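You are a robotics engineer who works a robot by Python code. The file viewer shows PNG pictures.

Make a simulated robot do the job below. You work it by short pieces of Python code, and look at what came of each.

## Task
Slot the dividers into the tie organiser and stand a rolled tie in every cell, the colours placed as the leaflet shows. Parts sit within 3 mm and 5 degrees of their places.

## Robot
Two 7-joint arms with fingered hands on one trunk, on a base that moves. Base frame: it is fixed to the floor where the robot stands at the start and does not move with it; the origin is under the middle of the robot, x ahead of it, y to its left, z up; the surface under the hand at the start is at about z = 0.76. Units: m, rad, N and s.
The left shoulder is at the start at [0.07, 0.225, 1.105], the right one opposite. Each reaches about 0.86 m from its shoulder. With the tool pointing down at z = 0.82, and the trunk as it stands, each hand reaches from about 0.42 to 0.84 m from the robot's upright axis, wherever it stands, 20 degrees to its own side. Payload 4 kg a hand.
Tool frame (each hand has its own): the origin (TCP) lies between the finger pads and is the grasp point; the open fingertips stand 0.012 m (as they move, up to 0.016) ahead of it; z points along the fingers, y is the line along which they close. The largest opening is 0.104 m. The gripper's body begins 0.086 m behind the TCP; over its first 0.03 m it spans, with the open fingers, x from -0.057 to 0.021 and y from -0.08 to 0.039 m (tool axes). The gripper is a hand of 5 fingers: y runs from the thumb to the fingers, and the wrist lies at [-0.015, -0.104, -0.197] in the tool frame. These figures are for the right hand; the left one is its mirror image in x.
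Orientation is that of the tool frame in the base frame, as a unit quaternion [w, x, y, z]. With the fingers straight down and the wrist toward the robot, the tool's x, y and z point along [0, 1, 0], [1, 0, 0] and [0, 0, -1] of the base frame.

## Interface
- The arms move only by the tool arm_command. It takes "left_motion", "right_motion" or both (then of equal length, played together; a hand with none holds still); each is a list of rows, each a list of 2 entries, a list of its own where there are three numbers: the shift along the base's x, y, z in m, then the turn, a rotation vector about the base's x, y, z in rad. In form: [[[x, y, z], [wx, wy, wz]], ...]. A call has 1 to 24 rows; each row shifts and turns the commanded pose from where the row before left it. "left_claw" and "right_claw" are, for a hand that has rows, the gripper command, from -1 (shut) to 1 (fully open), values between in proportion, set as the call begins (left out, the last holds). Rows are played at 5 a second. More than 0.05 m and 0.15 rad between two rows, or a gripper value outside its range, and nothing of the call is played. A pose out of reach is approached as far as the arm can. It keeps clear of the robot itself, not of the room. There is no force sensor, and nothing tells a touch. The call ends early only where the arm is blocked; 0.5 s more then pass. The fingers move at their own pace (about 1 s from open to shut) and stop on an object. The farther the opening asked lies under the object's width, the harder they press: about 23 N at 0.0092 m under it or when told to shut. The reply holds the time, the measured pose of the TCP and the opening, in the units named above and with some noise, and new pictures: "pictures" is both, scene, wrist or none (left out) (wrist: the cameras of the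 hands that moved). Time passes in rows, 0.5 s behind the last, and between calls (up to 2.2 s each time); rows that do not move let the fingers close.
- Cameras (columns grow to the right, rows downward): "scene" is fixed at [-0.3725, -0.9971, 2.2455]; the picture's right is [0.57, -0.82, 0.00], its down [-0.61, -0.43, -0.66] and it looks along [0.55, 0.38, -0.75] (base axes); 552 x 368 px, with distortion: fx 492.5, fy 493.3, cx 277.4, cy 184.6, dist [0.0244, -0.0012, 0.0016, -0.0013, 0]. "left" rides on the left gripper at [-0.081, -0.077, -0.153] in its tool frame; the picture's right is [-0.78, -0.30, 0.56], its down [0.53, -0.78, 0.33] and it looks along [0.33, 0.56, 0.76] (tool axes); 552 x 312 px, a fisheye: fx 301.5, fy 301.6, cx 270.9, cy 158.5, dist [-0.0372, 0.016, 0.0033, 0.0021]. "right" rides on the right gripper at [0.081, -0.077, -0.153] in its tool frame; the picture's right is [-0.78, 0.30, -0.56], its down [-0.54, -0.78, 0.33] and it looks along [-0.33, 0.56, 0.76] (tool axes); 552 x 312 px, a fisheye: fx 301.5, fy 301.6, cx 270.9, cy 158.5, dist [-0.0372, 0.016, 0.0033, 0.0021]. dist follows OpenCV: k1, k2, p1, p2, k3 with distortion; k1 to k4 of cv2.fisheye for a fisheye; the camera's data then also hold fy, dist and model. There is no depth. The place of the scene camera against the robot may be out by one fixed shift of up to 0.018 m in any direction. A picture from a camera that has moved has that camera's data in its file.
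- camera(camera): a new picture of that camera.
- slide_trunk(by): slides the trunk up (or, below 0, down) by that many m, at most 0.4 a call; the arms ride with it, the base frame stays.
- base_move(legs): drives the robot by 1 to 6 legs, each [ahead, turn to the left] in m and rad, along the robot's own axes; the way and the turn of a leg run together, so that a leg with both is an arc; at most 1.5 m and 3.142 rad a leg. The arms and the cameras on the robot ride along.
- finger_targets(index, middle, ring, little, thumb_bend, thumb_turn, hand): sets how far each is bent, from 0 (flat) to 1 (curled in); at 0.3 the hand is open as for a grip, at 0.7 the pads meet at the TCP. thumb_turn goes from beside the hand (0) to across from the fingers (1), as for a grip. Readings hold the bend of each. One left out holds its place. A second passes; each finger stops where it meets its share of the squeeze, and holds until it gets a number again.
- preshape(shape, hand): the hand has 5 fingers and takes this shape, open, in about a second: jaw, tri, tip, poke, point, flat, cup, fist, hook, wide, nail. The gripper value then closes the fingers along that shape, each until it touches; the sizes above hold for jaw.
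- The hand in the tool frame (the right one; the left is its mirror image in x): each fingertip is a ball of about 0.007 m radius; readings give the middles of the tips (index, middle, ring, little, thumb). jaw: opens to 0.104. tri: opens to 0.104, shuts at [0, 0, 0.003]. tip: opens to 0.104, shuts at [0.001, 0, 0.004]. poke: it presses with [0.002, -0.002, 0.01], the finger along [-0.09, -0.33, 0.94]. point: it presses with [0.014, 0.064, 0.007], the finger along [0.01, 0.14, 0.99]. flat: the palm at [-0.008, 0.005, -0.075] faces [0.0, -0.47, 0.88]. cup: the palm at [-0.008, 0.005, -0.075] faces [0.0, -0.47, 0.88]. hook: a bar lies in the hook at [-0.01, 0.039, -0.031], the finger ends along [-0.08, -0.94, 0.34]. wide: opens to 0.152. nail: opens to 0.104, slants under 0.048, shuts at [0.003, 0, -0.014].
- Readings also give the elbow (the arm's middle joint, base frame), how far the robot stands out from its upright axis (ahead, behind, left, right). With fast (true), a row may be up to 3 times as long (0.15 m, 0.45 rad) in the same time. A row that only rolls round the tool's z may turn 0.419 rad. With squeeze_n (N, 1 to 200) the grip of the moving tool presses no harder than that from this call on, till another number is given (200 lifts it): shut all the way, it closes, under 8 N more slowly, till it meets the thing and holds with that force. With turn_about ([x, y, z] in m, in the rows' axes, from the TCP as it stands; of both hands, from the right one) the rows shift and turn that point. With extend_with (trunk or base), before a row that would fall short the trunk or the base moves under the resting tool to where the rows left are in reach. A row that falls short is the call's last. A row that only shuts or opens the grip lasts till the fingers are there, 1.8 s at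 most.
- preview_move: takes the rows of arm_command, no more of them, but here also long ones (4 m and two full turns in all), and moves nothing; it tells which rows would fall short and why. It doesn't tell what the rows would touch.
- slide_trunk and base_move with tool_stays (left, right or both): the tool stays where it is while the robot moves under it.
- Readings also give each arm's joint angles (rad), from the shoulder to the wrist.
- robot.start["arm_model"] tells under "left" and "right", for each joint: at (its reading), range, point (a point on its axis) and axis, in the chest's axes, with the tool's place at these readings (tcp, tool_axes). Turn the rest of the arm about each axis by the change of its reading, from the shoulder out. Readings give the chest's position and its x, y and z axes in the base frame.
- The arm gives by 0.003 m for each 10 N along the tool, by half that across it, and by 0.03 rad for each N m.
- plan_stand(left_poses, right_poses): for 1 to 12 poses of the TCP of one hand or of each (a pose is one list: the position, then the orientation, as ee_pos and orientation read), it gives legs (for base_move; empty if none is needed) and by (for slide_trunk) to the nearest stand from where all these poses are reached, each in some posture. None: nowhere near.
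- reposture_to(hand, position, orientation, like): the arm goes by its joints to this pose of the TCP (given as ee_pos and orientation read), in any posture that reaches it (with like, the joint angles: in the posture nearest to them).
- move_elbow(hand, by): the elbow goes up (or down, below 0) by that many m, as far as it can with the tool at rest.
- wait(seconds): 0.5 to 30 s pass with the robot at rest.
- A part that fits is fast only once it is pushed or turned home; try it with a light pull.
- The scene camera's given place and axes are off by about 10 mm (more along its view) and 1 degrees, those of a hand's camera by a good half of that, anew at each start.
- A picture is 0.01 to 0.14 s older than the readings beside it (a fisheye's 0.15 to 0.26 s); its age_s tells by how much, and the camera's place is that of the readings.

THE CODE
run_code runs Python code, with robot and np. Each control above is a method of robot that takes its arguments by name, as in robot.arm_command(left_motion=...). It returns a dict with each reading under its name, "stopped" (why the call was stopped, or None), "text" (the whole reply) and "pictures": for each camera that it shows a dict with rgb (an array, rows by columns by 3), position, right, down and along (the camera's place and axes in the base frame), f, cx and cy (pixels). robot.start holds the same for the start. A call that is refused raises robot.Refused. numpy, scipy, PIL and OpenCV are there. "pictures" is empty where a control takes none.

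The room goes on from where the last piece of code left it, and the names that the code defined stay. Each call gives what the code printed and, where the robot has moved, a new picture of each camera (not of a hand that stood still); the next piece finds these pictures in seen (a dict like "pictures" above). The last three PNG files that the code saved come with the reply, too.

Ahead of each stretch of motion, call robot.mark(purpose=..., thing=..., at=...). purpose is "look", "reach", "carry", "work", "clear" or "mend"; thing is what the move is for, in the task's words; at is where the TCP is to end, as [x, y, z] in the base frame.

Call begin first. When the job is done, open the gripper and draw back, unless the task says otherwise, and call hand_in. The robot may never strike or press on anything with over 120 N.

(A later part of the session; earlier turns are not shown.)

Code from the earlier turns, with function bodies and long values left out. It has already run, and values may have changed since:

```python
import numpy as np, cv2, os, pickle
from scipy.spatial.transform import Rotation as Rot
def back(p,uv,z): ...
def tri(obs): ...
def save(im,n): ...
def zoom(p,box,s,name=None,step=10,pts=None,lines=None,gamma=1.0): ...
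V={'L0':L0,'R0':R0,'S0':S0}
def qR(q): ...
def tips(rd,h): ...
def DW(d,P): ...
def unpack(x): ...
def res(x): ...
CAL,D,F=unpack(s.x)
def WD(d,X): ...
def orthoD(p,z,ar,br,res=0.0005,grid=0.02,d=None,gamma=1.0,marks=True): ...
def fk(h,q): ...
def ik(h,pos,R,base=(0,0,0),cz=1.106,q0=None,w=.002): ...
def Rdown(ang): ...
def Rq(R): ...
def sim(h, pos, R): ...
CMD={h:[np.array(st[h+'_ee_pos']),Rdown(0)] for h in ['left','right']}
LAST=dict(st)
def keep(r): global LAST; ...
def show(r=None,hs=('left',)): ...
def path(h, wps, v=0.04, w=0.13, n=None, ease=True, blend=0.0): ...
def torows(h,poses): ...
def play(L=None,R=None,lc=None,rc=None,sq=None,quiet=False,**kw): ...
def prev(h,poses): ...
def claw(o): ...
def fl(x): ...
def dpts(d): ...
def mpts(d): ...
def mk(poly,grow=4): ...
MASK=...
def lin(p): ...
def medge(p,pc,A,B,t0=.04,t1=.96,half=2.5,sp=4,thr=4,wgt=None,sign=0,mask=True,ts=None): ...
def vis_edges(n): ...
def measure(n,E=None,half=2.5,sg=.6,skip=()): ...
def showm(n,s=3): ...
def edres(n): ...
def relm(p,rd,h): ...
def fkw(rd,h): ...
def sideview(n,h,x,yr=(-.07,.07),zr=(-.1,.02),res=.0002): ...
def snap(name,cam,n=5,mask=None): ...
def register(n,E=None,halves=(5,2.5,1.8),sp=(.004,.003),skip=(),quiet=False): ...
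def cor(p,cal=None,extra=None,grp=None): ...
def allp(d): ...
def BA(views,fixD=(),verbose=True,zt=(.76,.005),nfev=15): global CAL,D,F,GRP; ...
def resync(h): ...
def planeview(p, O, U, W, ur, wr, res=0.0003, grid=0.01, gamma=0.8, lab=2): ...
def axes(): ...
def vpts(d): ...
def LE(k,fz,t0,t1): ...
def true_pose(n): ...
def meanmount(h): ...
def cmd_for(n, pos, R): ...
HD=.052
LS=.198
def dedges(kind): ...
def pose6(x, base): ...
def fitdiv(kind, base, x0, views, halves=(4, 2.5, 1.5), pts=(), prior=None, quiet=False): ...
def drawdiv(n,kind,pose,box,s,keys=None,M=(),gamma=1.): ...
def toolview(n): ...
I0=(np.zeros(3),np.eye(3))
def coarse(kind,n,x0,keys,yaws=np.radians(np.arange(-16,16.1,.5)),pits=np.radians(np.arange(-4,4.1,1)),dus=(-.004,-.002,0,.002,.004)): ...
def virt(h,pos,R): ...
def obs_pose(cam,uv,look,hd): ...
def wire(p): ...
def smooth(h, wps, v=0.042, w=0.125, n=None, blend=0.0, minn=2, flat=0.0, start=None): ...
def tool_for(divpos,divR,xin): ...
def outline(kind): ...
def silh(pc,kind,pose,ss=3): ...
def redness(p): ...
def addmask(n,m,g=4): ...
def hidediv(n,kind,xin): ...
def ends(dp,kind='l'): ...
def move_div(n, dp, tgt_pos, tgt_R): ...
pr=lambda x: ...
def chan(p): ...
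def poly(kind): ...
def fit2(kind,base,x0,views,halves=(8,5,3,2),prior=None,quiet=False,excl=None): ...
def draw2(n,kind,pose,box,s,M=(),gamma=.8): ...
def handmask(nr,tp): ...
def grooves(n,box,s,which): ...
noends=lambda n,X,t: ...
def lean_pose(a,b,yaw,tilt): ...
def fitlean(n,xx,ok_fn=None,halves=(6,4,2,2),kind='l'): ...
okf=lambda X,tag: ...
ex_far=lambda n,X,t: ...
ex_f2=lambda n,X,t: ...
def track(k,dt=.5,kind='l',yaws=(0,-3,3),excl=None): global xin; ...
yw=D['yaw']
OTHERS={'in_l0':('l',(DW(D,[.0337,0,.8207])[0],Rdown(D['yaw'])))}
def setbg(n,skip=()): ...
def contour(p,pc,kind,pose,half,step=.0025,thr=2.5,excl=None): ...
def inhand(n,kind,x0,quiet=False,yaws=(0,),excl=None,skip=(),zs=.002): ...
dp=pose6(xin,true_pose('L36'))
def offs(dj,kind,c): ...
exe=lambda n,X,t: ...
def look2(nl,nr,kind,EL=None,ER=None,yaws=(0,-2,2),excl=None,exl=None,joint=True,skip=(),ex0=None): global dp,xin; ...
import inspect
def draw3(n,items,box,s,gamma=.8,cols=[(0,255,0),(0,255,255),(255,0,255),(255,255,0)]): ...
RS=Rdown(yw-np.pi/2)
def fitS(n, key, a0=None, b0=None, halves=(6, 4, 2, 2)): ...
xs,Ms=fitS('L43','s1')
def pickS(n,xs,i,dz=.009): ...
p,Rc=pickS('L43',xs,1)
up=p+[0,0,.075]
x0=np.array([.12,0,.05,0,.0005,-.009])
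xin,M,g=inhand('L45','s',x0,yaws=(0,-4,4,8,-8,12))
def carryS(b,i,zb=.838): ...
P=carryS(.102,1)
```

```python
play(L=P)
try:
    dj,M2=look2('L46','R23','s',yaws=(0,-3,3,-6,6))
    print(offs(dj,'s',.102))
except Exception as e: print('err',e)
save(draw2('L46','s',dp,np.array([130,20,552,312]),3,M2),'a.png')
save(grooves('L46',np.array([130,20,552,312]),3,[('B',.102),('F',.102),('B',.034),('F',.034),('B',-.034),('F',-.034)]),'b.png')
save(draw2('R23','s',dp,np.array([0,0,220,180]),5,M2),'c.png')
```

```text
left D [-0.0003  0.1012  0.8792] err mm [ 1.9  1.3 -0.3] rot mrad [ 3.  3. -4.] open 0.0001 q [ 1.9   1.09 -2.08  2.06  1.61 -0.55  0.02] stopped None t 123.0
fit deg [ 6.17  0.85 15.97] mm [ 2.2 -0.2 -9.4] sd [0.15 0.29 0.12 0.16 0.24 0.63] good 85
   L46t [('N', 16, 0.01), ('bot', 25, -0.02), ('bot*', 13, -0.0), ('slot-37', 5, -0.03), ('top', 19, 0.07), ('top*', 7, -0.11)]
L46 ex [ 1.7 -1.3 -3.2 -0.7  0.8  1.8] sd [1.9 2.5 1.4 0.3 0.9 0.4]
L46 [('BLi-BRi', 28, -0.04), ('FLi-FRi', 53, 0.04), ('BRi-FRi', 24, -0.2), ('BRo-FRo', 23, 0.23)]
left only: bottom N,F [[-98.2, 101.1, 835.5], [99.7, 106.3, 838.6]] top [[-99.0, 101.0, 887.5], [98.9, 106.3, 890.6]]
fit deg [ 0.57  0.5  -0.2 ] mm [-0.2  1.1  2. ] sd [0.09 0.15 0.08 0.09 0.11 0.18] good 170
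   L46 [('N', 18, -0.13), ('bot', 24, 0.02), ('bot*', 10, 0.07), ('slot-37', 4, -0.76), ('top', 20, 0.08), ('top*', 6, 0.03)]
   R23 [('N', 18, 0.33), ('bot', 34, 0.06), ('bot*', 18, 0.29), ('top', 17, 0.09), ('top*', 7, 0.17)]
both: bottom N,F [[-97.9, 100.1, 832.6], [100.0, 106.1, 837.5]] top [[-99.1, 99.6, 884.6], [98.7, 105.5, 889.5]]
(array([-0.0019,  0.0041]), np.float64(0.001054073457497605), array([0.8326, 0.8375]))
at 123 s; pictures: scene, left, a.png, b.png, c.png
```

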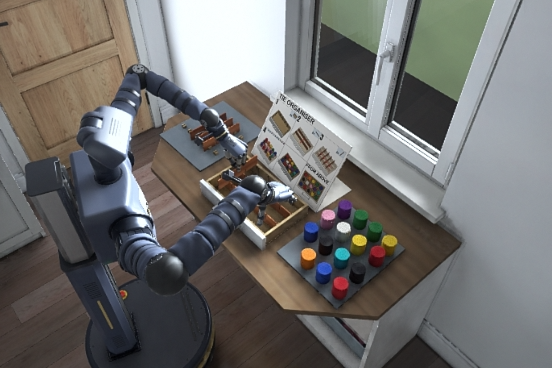

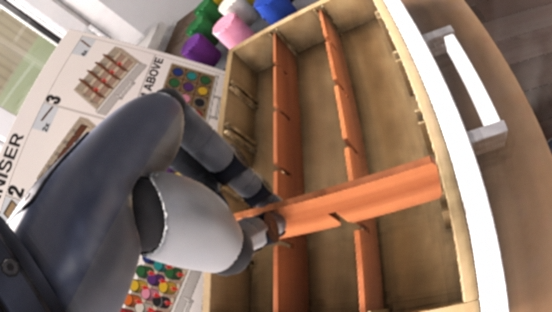

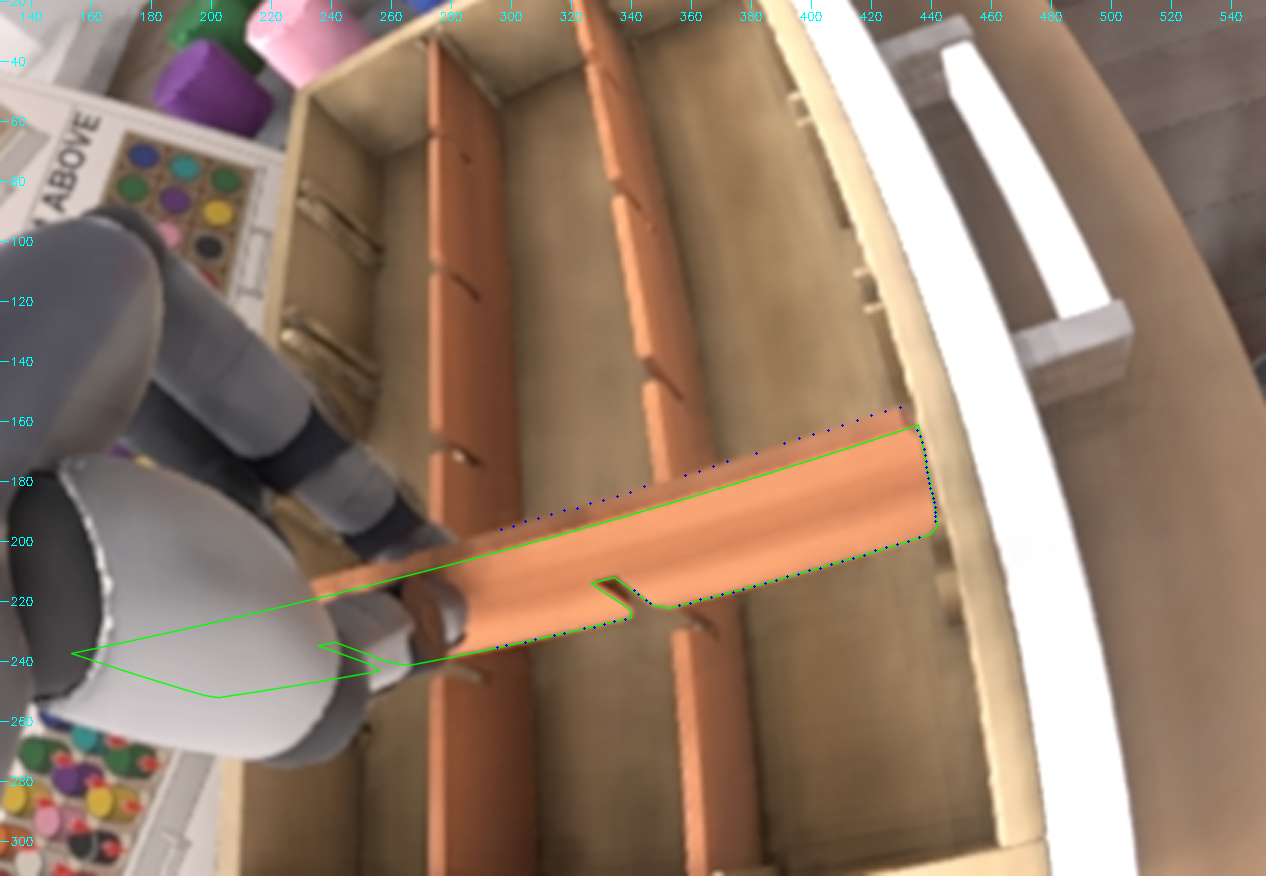

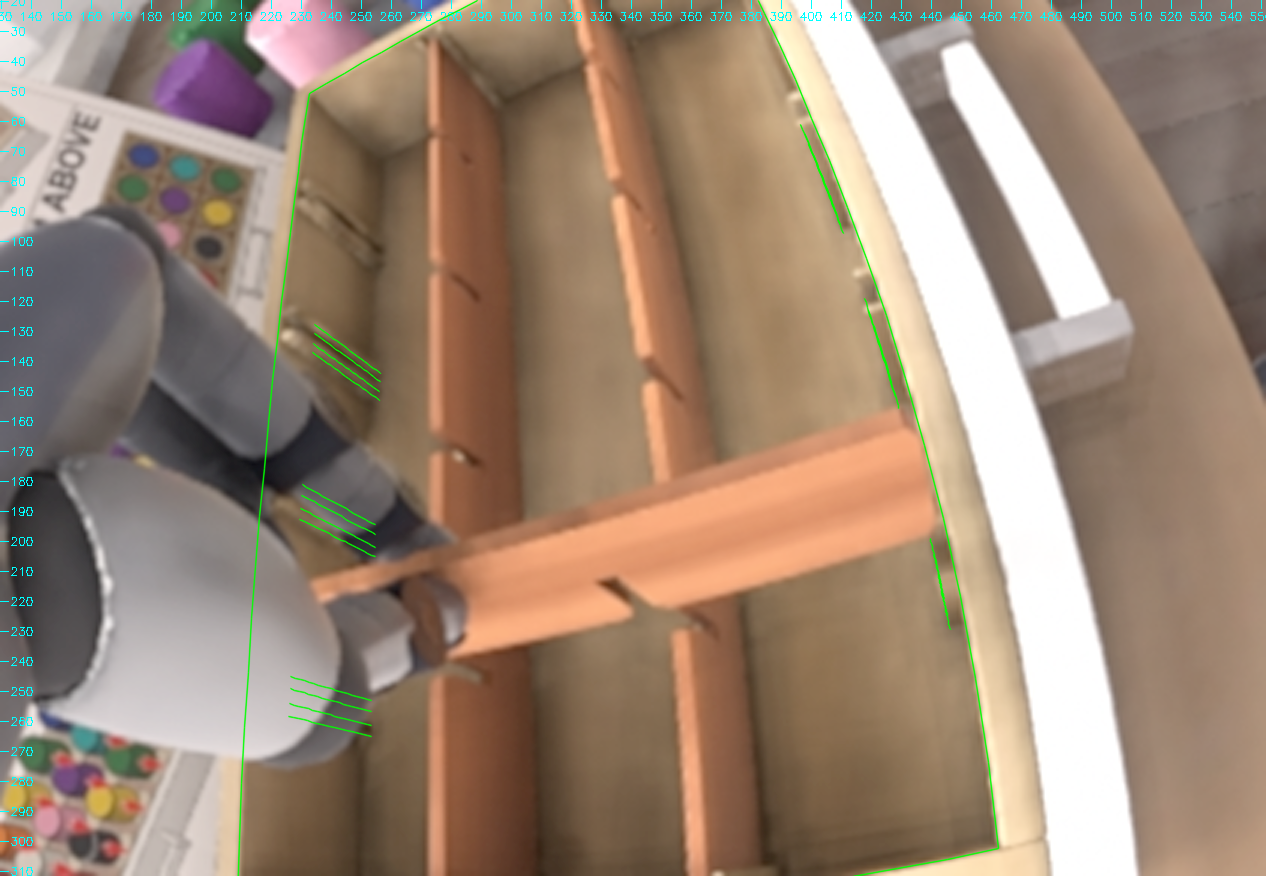

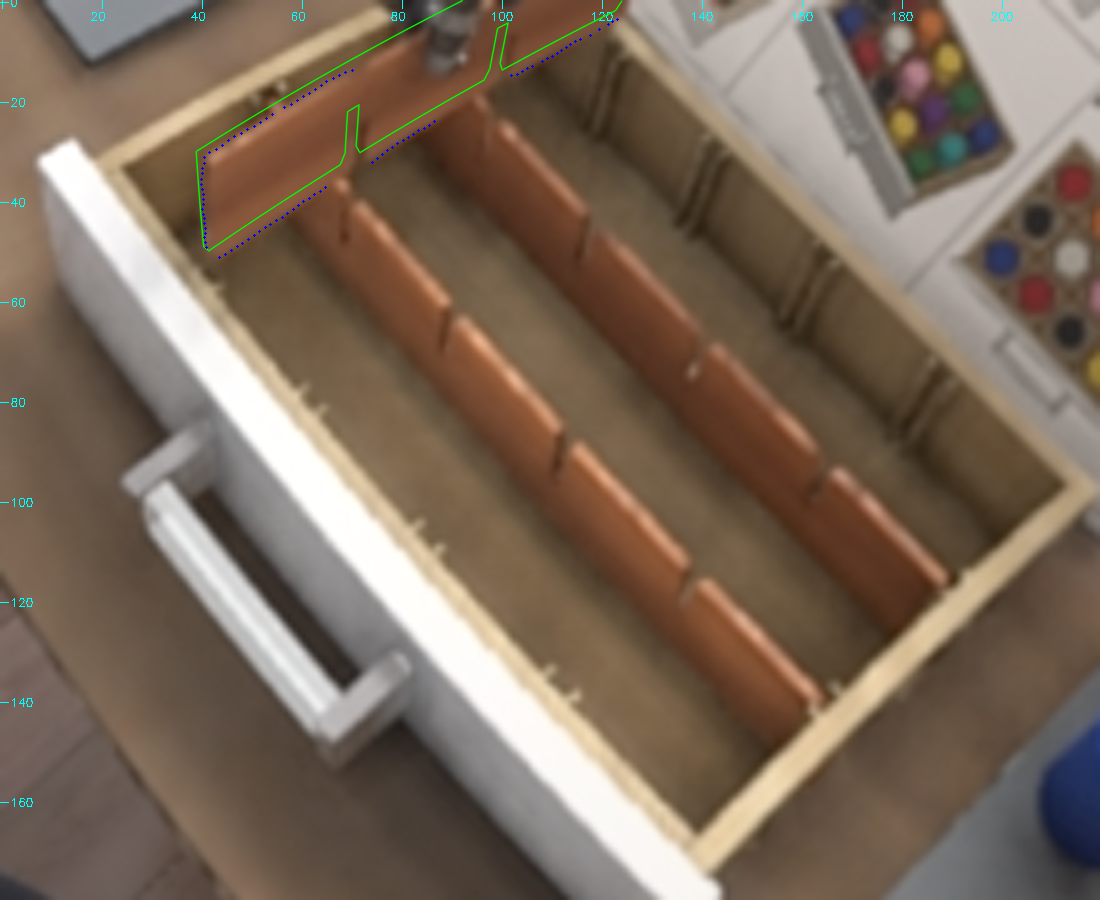

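```python
t=move_div('L46',dj,DW(D,[0,.102,.8285+HD])[0],RS)
print(WD(D,[CMD['left'][0],t[0]]).round(4), np.degrees(Rot.from_matrix(t[1]@CMD['left'][1].T).as_rotvec()).round(2))
play(L=smooth('left',[t],n=4))
dj,M2=look2('L47','R24','s',ex0=V['L46']['ex'])
print(offs(dj,'s',.102))
save(draw2('L47','s',dj,np.array([200,120,500,312]),4,M2),'a.png')
save(draw2('R24','s',dj,np.array([0,0,160,100]),7,M2),'c.png')
```

```text
[[-0.0019  0.0995  0.8795]
 [-0.0019  0.0989  0.873 ]] [-0.28  1.51 -1.73]
left D [-0.0015  0.0987  0.8715] err mm [ 0.4 -0.3 -1.5] rot mrad [-1. -3. -0.] open 0.0001 q [ 1.86  1.09 -2.07  2.03  1.69 -0.54 -0.08] stopped None t 124.0
fit deg [ 6.56  1.29 14.03] mm [ 1.7  0.1 -8.2] sd [0.15 0.33 0.14 0.18 0.25 0.62] good 83
   L47t [('N', 14, -0.01), ('bot', 28, 0.01), ('bot*', 10, 0.0), ('slot-37', 6, 0.06), ('top', 23, 0.02), ('top*', 4, 0.08)]
L47 ex [ 6.5 -3.6  0.9 -0.3  3.6  0.7] sd [2.2 2.5 1.3 0.3 0.9 0.5]
L47 [('BLi-BRi', 25, -0.17), ('FLi-FRi', 28, 0.03), ('BRi-FRi', 25, -0.18), ('BRo-FRo', 24, 0.3)]
left only: bottom N,F [[-99.7, 98.0, 829.5], [98.2, 105.4, 829.6]] top [[-99.7, 98.1, 881.5], [98.2, 105.5, 881.6]]
fit deg [0.25 0.02 0.  ] mm [0.  0.5 0.9] sd [0.1  0.15 0.08 0.09 0.11 0.18] good 180
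   L47 [('N', 18, -0.14), ('bot', 29, -0.01), ('bot*', 11, 0.09), ('slot-37', 5, -0.15), ('top', 20, 0.0), ('top*', 4, 0.05)]
   R24 [('F', 1, 0.09), ('N', 18, 0.36), ('bot', 39, 0.11), ('bot*', 14, 0.31), ('top', 16, 0.03), ('top*', 7, 0.18)]
both: bottom N,F [[-99.6, 97.7, 828.6], [98.2, 105.1, 828.7]] top [[-99.7, 97.6, 880.6], [98.2, 105.0, 880.7]]
(array([-0.0043,  0.0031]), np.float64(-0.0007093620833174968), array([0.8286, 0.8287]))
at 124 s; pictures: scene, left, a.png, c.png
```

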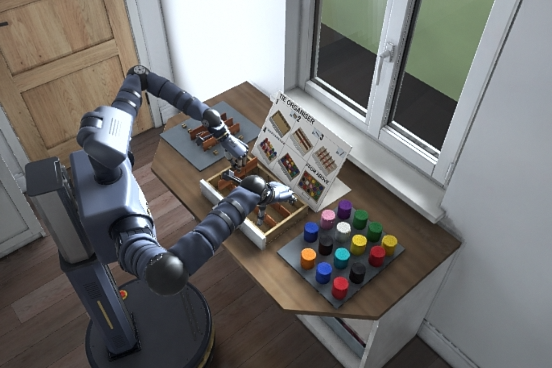

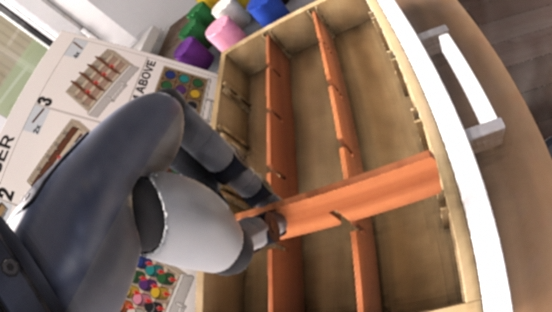

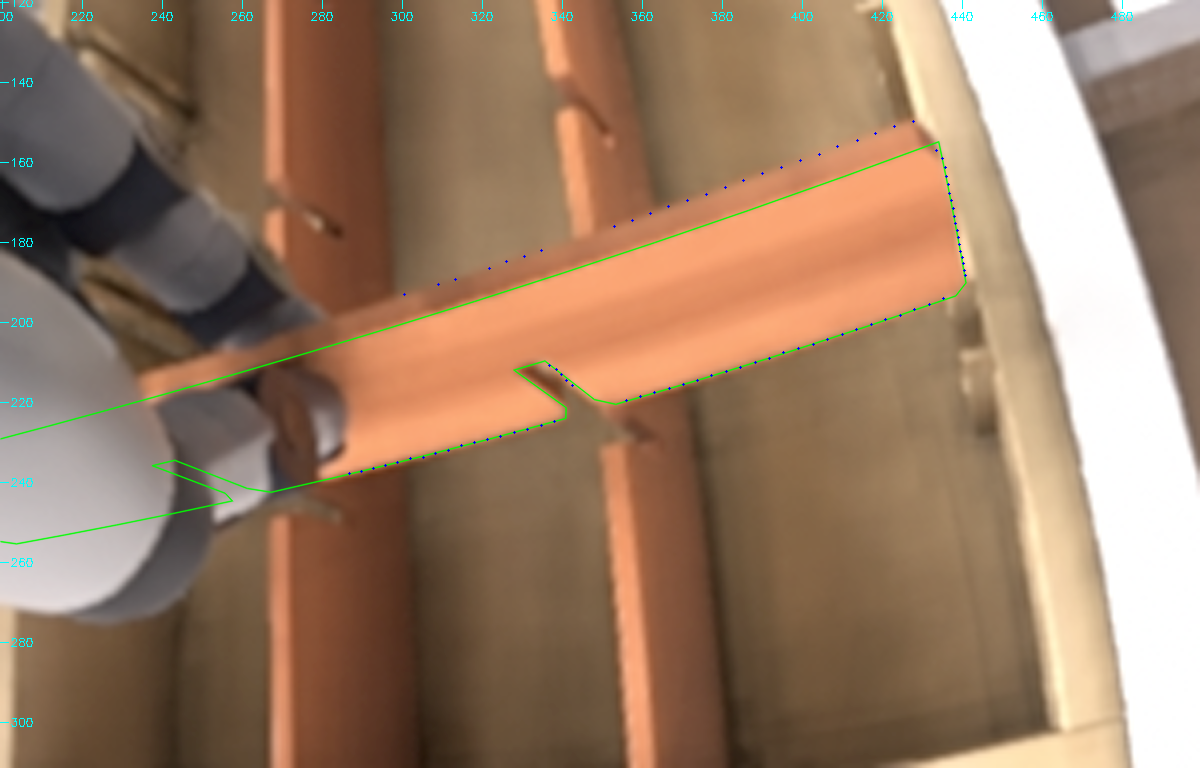

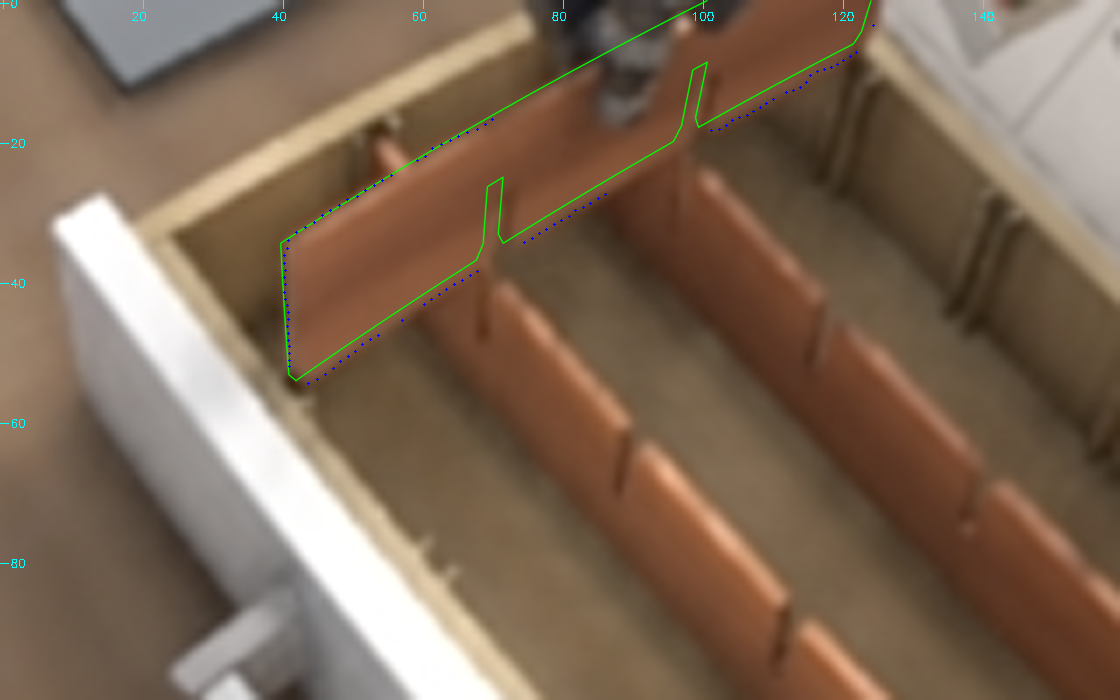

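```python
for n in ['L44','L45','L46','L47']:
    f=V[n]['rd']['left_fingertips'];print(n,f[0],f[4],V[n]['rd']['left_bend'],np.degrees(np.arctan2(f[4][0]-f[0][0],f[0][1]-f[4][1])).round(1))
keep(robot.wait(seconds=1.0))
f=LAST['left_fingertips'];print(f[0],f[4])
dj,M2=look2('L48','R25','s',ex0=V['L47']['ex'])
print(offs(dj,'s',.102))
```

```text
L44 [-0.0022, 0.0042, 0.0041] [0.0, -0.0091, 0.0021] [0.7, 0.95, 0.97, 0.98, 0.68, 1.0] 9.4
L45 [-0.0022, 0.0042, 0.0041] [0.0022, -0.0084, 0.0018] [0.7, 1.0, 1.0, 1.0, 0.69, 1.0] 19.2
L46 [-0.0022, 0.0042, 0.0041] [0.0004, -0.0077, 0.0018] [0.69, 1.0, 1.0, 1.0, 0.69, 1.0] 12.3
L47 [-0.0022, 0.0042, 0.0041] [0.0004, -0.0077, 0.0018] [0.69, 1.0, 1.0, 1.0, 0.69, 1.0] 12.3
[-0.0022, 0.0042, 0.0041] [0.0004, -0.0077, 0.0018]
fit deg [ 6.59  0.61 14.19] mm [ 2.   0.2 -7.8] sd [0.17 0.32 0.14 0.17 0.29 0.72] good 85
   L48t [('N', 18, -0.03), ('bot', 29, -0.08), ('bot*', 11, 0.03), ('slot-37', 4, 0.03), ('top', 21, 0.0), ('top*', 3, -0.0)]
L48 ex [ 4.4 -2.4  0.5 -0.4  3.3  0.9] sd [1.9 2.5 1.3 0.3 0.9 0.4]
L48 [('BLi-BRi', 24, -0.08), ('FLi-FRi', 28, 0.04), ('BRi-FRi', 25, -0.15), ('BRo-FRo', 24, 0.27)]
left only: bottom N,F [[-100.0, 97.7, 830.5], [97.9, 104.3, 828.1]] top [[-99.4, 98.0, 882.5], [98.5, 104.7, 880.1]]
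fit deg [ 0.31  0.65 -0.27] mm [-0.2  0.4  0.6] sd [0.1  0.16 0.09 0.1  0.12 0.19] good 169
   L48 [('N', 19, -0.19), ('bot', 27, -0.01), ('bot*', 10, 0.11), ('slot-37', 4, -0.29), ('top', 18, 0.08), ('top*', 3, 0.08)]
   R25 [('F', 2, -0.32), ('N', 17, 0.4), ('bot', 39, 0.11), ('bot*', 17, 0.4), ('top', 15, 0.21), ('top*', 9, 0.11)]
both: bottom N,F [[-99.7, 97.1, 828.8], [98.2, 104.7, 828.6]] top [[-99.6, 97.1, 880.8], [98.2, 104.7, 880.6]]
(array([-0.0049,  0.0027]), np.float64(-0.0007437403880020677), array([0.8288, 0.8286]))
at 125 s; pictures: scene
```

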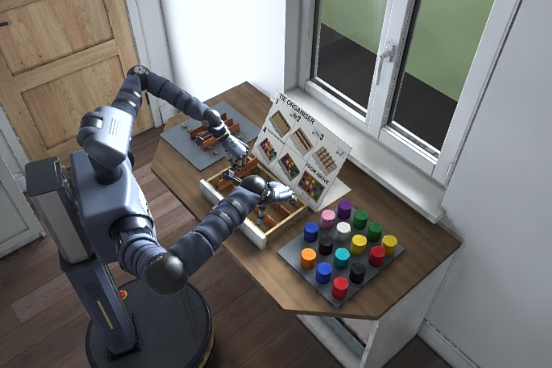

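```python
t=move_div('L48',dj,DW(D,[0,.102,.8275+HD])[0],RS)
print(WD(D,[CMD['left'][0],t[0]]).round(4), np.degrees(Rot.from_matrix(t[1]@CMD['left'][1].T).as_rotvec()).round(2))
play(L=smooth('left',[t],n=4))
dj,M2=look2('L49','R26','s',ex0=V['L48']['ex'])
print(offs(dj,'s',.102))
def ribs(n,box,s,cs=(.102,.034,-.034,-.102)):
    pts=[DW(D,[sg*(D['A']-.002),c+e,.822])[0] for sg in (-1,1) for c in cs for e in (-.0055,.0055)]
    pts+=[DW(D,[a,c+e,.821])[0] for a in (-.034,.034) for c in cs for e in (-.0045,.0045)]
    return zoom(cor(V[n]),np.array(box),s,pts=np.array(pts),gamma=.7)
save(ribs('L49',[320,80,480,260],6),'a.png')
save(ribs('R26',[20,0,160,100],8),'c.png')
```

```text
[[-0.0019  0.0989  0.873 ]
 [-0.0013  0.1001  0.8718]] [ 0.02 -0.06 -2.19]
left D [-0.0018  0.1     0.8709] err mm [-0.5  0.  -0.9] rot mrad [-3.  1. -5.] open 0.0001 q [ 1.84  1.09 -2.05  2.01  1.76 -0.55 -0.18] stopped None t 126.3
fit deg [6.48 0.81 4.98] mm [ 1.6 -1.1 -9.5] sd [0.2  0.3  0.13 0.24 0.28 0.56] good 94
   L49t [('F', 6, 0.03), ('N', 18, -0.04), ('bot', 30, 0.02), ('bot*', 15, 0.0), ('slot-32', 4, 0.81), ('slot-37', 2, 1.09), ('top', 22, 0.04), ('top*', 4, -0.01)]
L49 ex [ 5.  -3.7  3.6  0.2  1.6  1.8] sd [1.7 2.3 1.1 0.2 0.2 0.4]
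L49 [('BLi-BRi', 23, -0.13), ('FLi-FRi', 26, 0.04), ('BLi-FLi', 8, -0.02), ('BRi-FRi', 25, -0.11), ('BRo-FRo', 25, 0.25)]
left only: bottom N,F [[-100.5, 88.1, 831.9], [95.0, 119.1, 828.2]] top [[-99.6, 88.5, 883.9], [96.0, 119.4, 880.2]]
fit deg [ 0.67  0.83 -0.46] mm [-0.6  1.4  2. ] sd [0.11 0.14 0.05 0.1  0.09 0.16] good 180
   L49 [('F', 7, -0.15), ('N', 17, -0.27), ('bot', 33, 0.0), ('bot*', 13, 0.17), ('slot-32', 4, 1.66), ('slot-37', 3, -0.24), ('top', 23, -0.01), ('top*', 5, 0.07)]
   R26 [('N', 15, 0.4), ('bot', 31, 0.0), ('bot*', 16, 0.17), ('top', 12, 0.08), ('top*', 11, 0.17)]
both: bottom N,F [[-100.2, 86.6, 828.5], [95.1, 119.1, 827.6]] top [[-99.9, 86.2, 880.5], [95.4, 118.7, 879.6]]
(array([-0.0154,  0.0171]), np.float64(-0.002550461436825968), array([0.8285, 0.8276]))
at 126 s; pictures: scene, a.png, c.png
```

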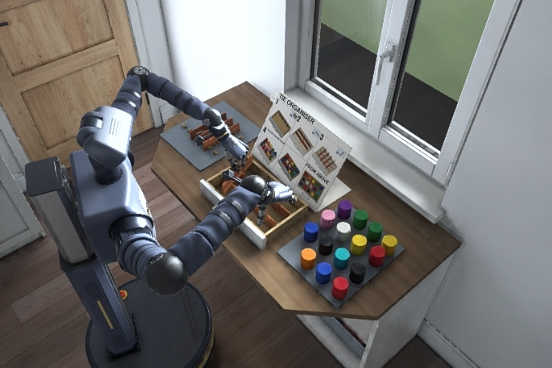

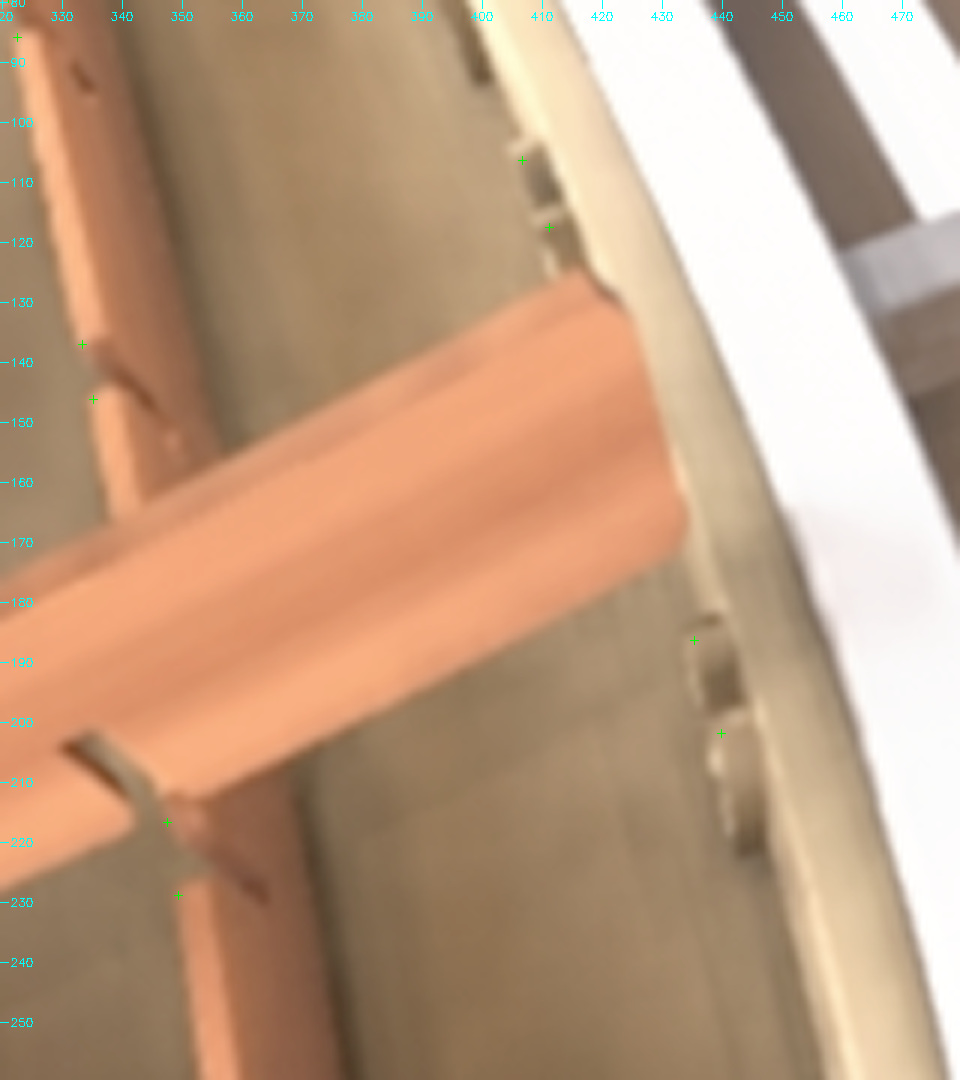

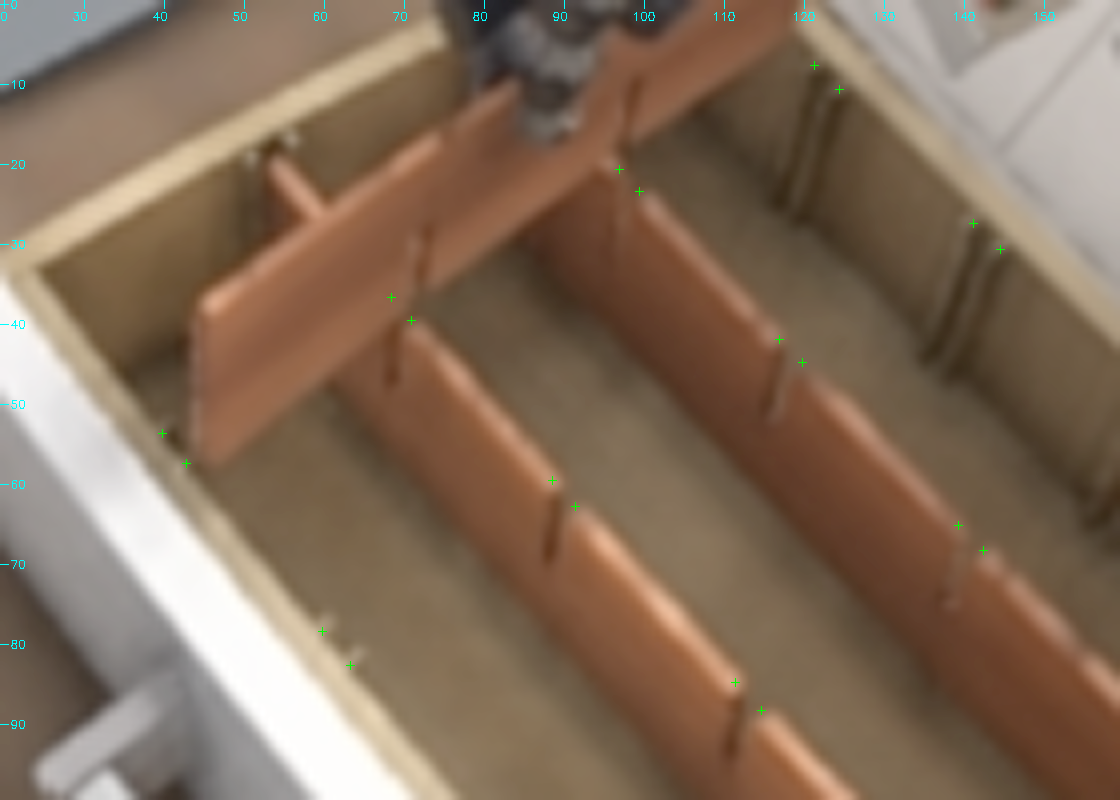

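```python
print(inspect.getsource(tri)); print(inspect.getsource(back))
for ul,ur in [((411.2,115.0),(59.9,77.0)),((407.0,103.7),(63.9,81.4))]:
    X=tri([cor(V['L49']),cor(V['R26'])],[ul,ur]);print(X)
    try: print(WD(D,[X[0]]) if isinstance(X,tuple) else WD(D,[X]))
    except Exception as e: print(e)
for z in (.822,.825):
    print(z,(WD(D,back(cor(V['L49']),np.array([(407.0,103.7),(411.2,115.0),(436.7,182.8),(441.2,198.2)]),z))*1000).round(1))
print(WD(D,[cor(V['L49'])['position'],cor(V['R26'])['position']]))
f=LAST['left_fingertips'];print(f[0],f[4]);print(D)
```

```text
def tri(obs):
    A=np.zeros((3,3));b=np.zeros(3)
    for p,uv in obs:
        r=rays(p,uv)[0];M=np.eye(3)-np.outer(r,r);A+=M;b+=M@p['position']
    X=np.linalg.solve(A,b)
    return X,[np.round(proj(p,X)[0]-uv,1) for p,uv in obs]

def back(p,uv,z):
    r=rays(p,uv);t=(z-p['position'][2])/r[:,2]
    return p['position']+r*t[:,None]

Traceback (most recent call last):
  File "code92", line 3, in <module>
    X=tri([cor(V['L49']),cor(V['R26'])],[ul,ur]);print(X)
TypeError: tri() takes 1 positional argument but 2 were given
at 126 s; pictures: none, as the robot has not moved
```

```python
for ul,ur in [((411.2,115.0),(59.9,77.0)),((407.0,103.7),(63.9,81.4))]:
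    X,e=tri([(cor(V['L49']),np.array(ul)),(cor(V['R26']),np.array(ur))]);print((WD(D,[X])*1000).round(1),e)
for z in (.822,.825):
    print(z,(WD(D,back(cor(V['L49']),np.array([(407.0,103.7),(411.2,115.0),(436.7,182.8),(441.2,198.2)]),z))*1000).round(1))
print(WD(D,[cor(V['L49'])['position'],cor(V['R26'])['position']]))
f=LAST['left_fingertips'];print(f[0],f[4]);print(D)
save(draw2('L49','s',dj,np.array([130,80,500,312]),3,M2),'a.png')
```

```text
[[-98.   39.8 825.6]] [array([-0.7, -0. ]), array([-0.3,  0.1])]
[[-97.9  28.3 825.2]] [array([-1.3,  0. ]), array([-0.5,  0.3])]
0.822 [[-99.   26.3 822. ]
 [-98.6  37.5 822. ]
 [-99.6  94.6 822. ]
 [-99.5 105.6 822. ]]
0.825 [[-98.9  28.6 825. ]
 [-98.5  39.6 825. ]
 [-99.5  95.8 825. ]
 [-99.4 106.6 825. ]]
[[-0.0921  0.1694  1.0099]
 [-0.2591 -0.209   1.2641]]
[-0.0022, 0.0042, 0.0041] [-0.0027, -0.0075, 0.0014]
{'x': np.float64(0.5893188228174637), 'y': np.float64(-0.22055643305887432), 'yaw': np.float64(-0.22202350150134897), 'A': np.float64(0.09990174995262865), 'B': np.float64(0.16761399255990497), 't': np.float64(0.010077640501410579), 'zr': np.float64(0.8251188103721668), 'zf': np.float64(0.7666918264035123), 'pt': np.float64(0.016154838312382902), 'pB': np.float64(0.1856335497127717), 'zp': np.float64(0.8332008683220905), 'zt': np.float64(0.7622014191936871), 'zm': np.float64(0.7687829830129518), 'm0': np.float64(-0.06274091522231091), 'm1': np.float64(0.29593811875607473), 'n0': np.float64(0.2836948929581535), 'n1': np.float64(0.5840471200126846), 'my': np.float64(0.008318860720777544), 's1a': 0.1175, 's1b': np.float64(0.31840573641448133), 's1y': np.float64(0.006542107911873656), 's2a': 0.1175, 's2b': np.float64(0.3648938215675608), 's2y': np.float64(0.007357214279052292), 's3a': 0.1175, 's3b': np.float64(0.4105365359574161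), 's3y': np.float64(0.00823752891224972), 's4a': 0.1175, 's4b': np.float64(0.4563556717649759), 's4y': np.float64(0.004730310034319536), 'l1a': np.float64(0.11079846902759942), 'l1b': np.float64(0.48078857785376167), 'l1y': np.float64(0.0023222268390946316), 'l2a': np.float64(0.11418095969264336), 'l2b': np.float64(0.5130591077335755), 'l2y': np.float64(0.005614957160967547), 'th': np.float64(0.004136918339775805), 'hd': np.float64(0.05173859688133492), 'Ls': 0.198, 'Ll': np.float64(0.3341388389969)}
at 126 s; pictures: a.png
```

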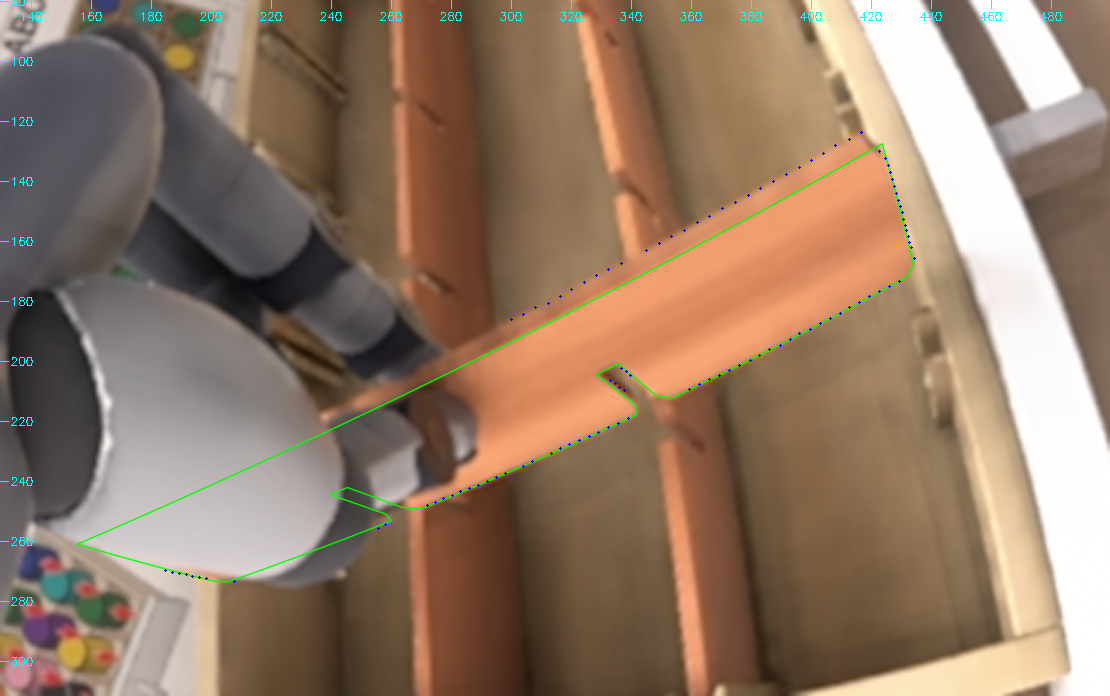

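```python
t=move_div('L49',dj,DW(D,[0,.1015,.8285+HD])[0],RS)
print(WD(D,[CMD['left'][0],t[0]]).round(4), np.degrees(Rot.from_matrix(t[1]@CMD['left'][1].T).as_rotvec()).round(2))
play(L=smooth('left',[t],n=5))
f=LAST['left_fingertips'];print(f[0],f[4])
dj,M2=look2('L50','R27','s',ex0=V['L49']['ex'],yaws=(0,-3,3,-6,6))
print(offs(dj,'s',.1015))
save(draw2('L50','s',dj,np.array([130,80,500,312]),3,M2),'a.png')
save(draw2('R27','s',dj,np.array([0,0,160,100]),7,M2),'c.png')
```

```text
[[-0.0013  0.1001  0.8718]
 [ 0.0006  0.0989  0.8723]] [-0.5  -0.19 -9.45]
left D [0.0006 0.099  0.8713] err mm [ 0.1  0.1 -1. ] rot mrad [-2.  1. -2.] open 0.0001 q [ 1.75  1.08 -1.94  1.92  2.   -0.64 -0.54] stopped None t 127.6
[-0.0022, 0.0042, 0.0041] [-0.0027, -0.0075, 0.0014]
fit deg [  6.31   1.33 -11.29] mm [ 0.1 -0.9 -7.6] sd [0.14 0.18 0.1  0.15 0.16 0.21] good 153
   L50t [('F', 16, 0.02), ('N', 17, -0.07), ('bot', 52, -0.0), ('bot*', 16, -0.01), ('slot+32', 3, -0.54), ('slot-32', 5, -0.02), ('slot-37', 7, -0.26), ('top', 36, 0.08), ('top*', 4, 0.08)]
L50 ex [-0.5 -0.3 -0.6 -1.  -0.1 -2.6] sd [2.7 2.4 1.5 0.2 0.2 0.8]
L50 [('FLi-FRi', 17, 0.04), ('BLi-FLi', 20, 0.35), ('BRi-FRi', 30, -0.23), ('BLo-FLo', 11, -1.87), ('BRo-FRo', 30, 0.22)]
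left only: bottom N,F [[-95.5, 73.6, 828.2], [95.1, 126.8, 822.5]] top [[-94.2, 74.5, 880.2], [96.4, 127.7, 874.5]]
fit deg [ 0.08 -0.23  0.17] mm [ 0.3 -0.2 -0.5] sd [0.12 0.11 0.06 0.12 0.09 0.12] good 203
   L50 [('F', 17, 0.18), ('N', 17, 0.09), ('bot', 55, 0.08), ('bot*', 14, 0.07), ('slot+32', 2, 0.06), ('slot-32', 5, -0.37), ('slot-37', 2, 0.31), ('top', 36, 0.3), ('top*', 4, 0.02)]
   R27 [('N', 18, 0.79), ('bot', 17, 0.55), ('bot*', 19, 0.63), ('top', 10, -0.12), ('top*', 15, 0.17)]
both: bottom N,F [[-95.6, 74.2, 829.1], [95.2, 126.8, 822.6]] top [[-94.1, 75.1, 881.1], [96.7, 127.8, 874.6]]
(array([-0.0273,  0.0253]), np.float64(-0.0002177008130830882), array([0.8291, 0.8226]))
at 128 s; pictures: scene, left, a.png, c.png
```

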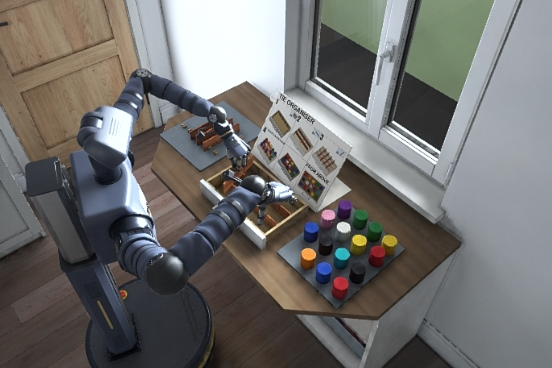

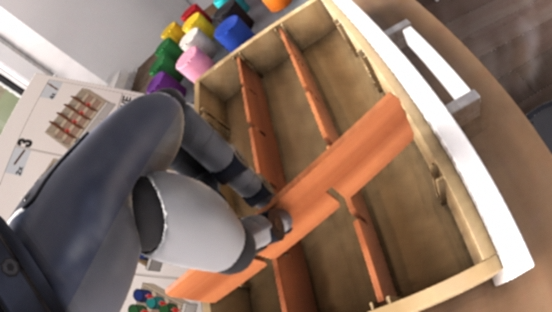

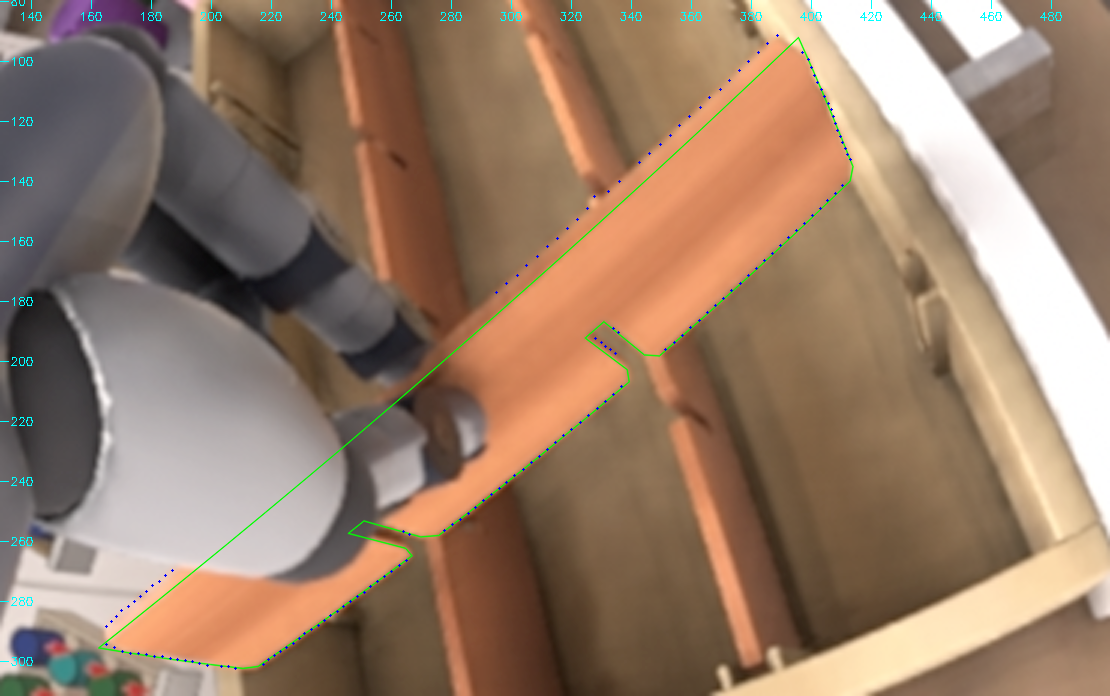

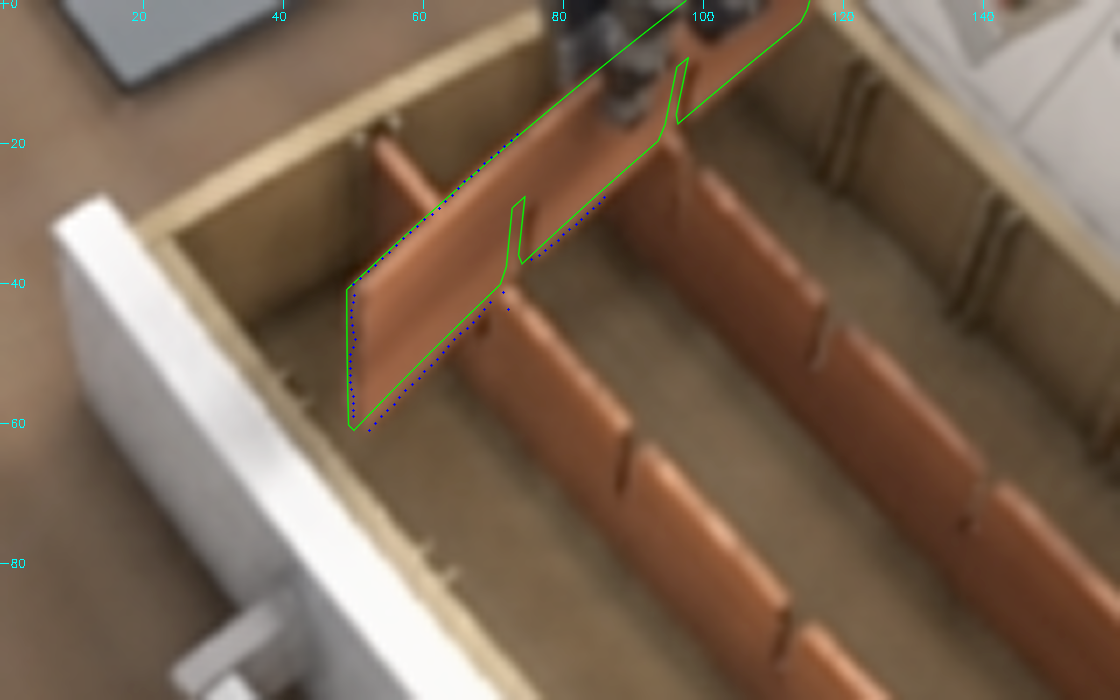

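```python
ims=[]
for n in ['L44','L45','L46','L47','L49','L50']:
    c=zoom(V[n],np.array([225,170,305,255]),6,gamma=.7);cv2.putText(c,n,(380,60),0,1,(0,255,0),2);ims.append(c)
save(np.vstack([np.hstack(ims[:3]),np.hstack(ims[3:])]),'a.png')
print({k:v for k,v in LAST.items() if k.startswith('left')})
```

```text
{'left_ee_pos': [0.6117, -0.1241, 0.8713], 'left_orientation': [0.062, 0.995, -0.072, -0.024], 'left_opening': 0.0001, 'left_shape': 'tip', 'left_bend': [0.69, 1.0, 1.0, 1.0, 0.69, 1.0], 'left_fingertips': [[-0.0022, 0.0042, 0.0041], [0.0078, -0.002, -0.0596], [0.0263, -0.0039, -0.0655], [0.0366, -0.0053, -0.0711], [-0.0027, -0.0075, 0.0014]], 'left_joint angles': [1.754, 1.079, -1.943, 1.923, 1.997, -0.644, -0.543], 'left_elbow': [0.5833, 0.2927, 1.1205], "left joints allow a turn about the tool's z of": [2.793, -0.175]}
at 128 s; pictures: a.png
```

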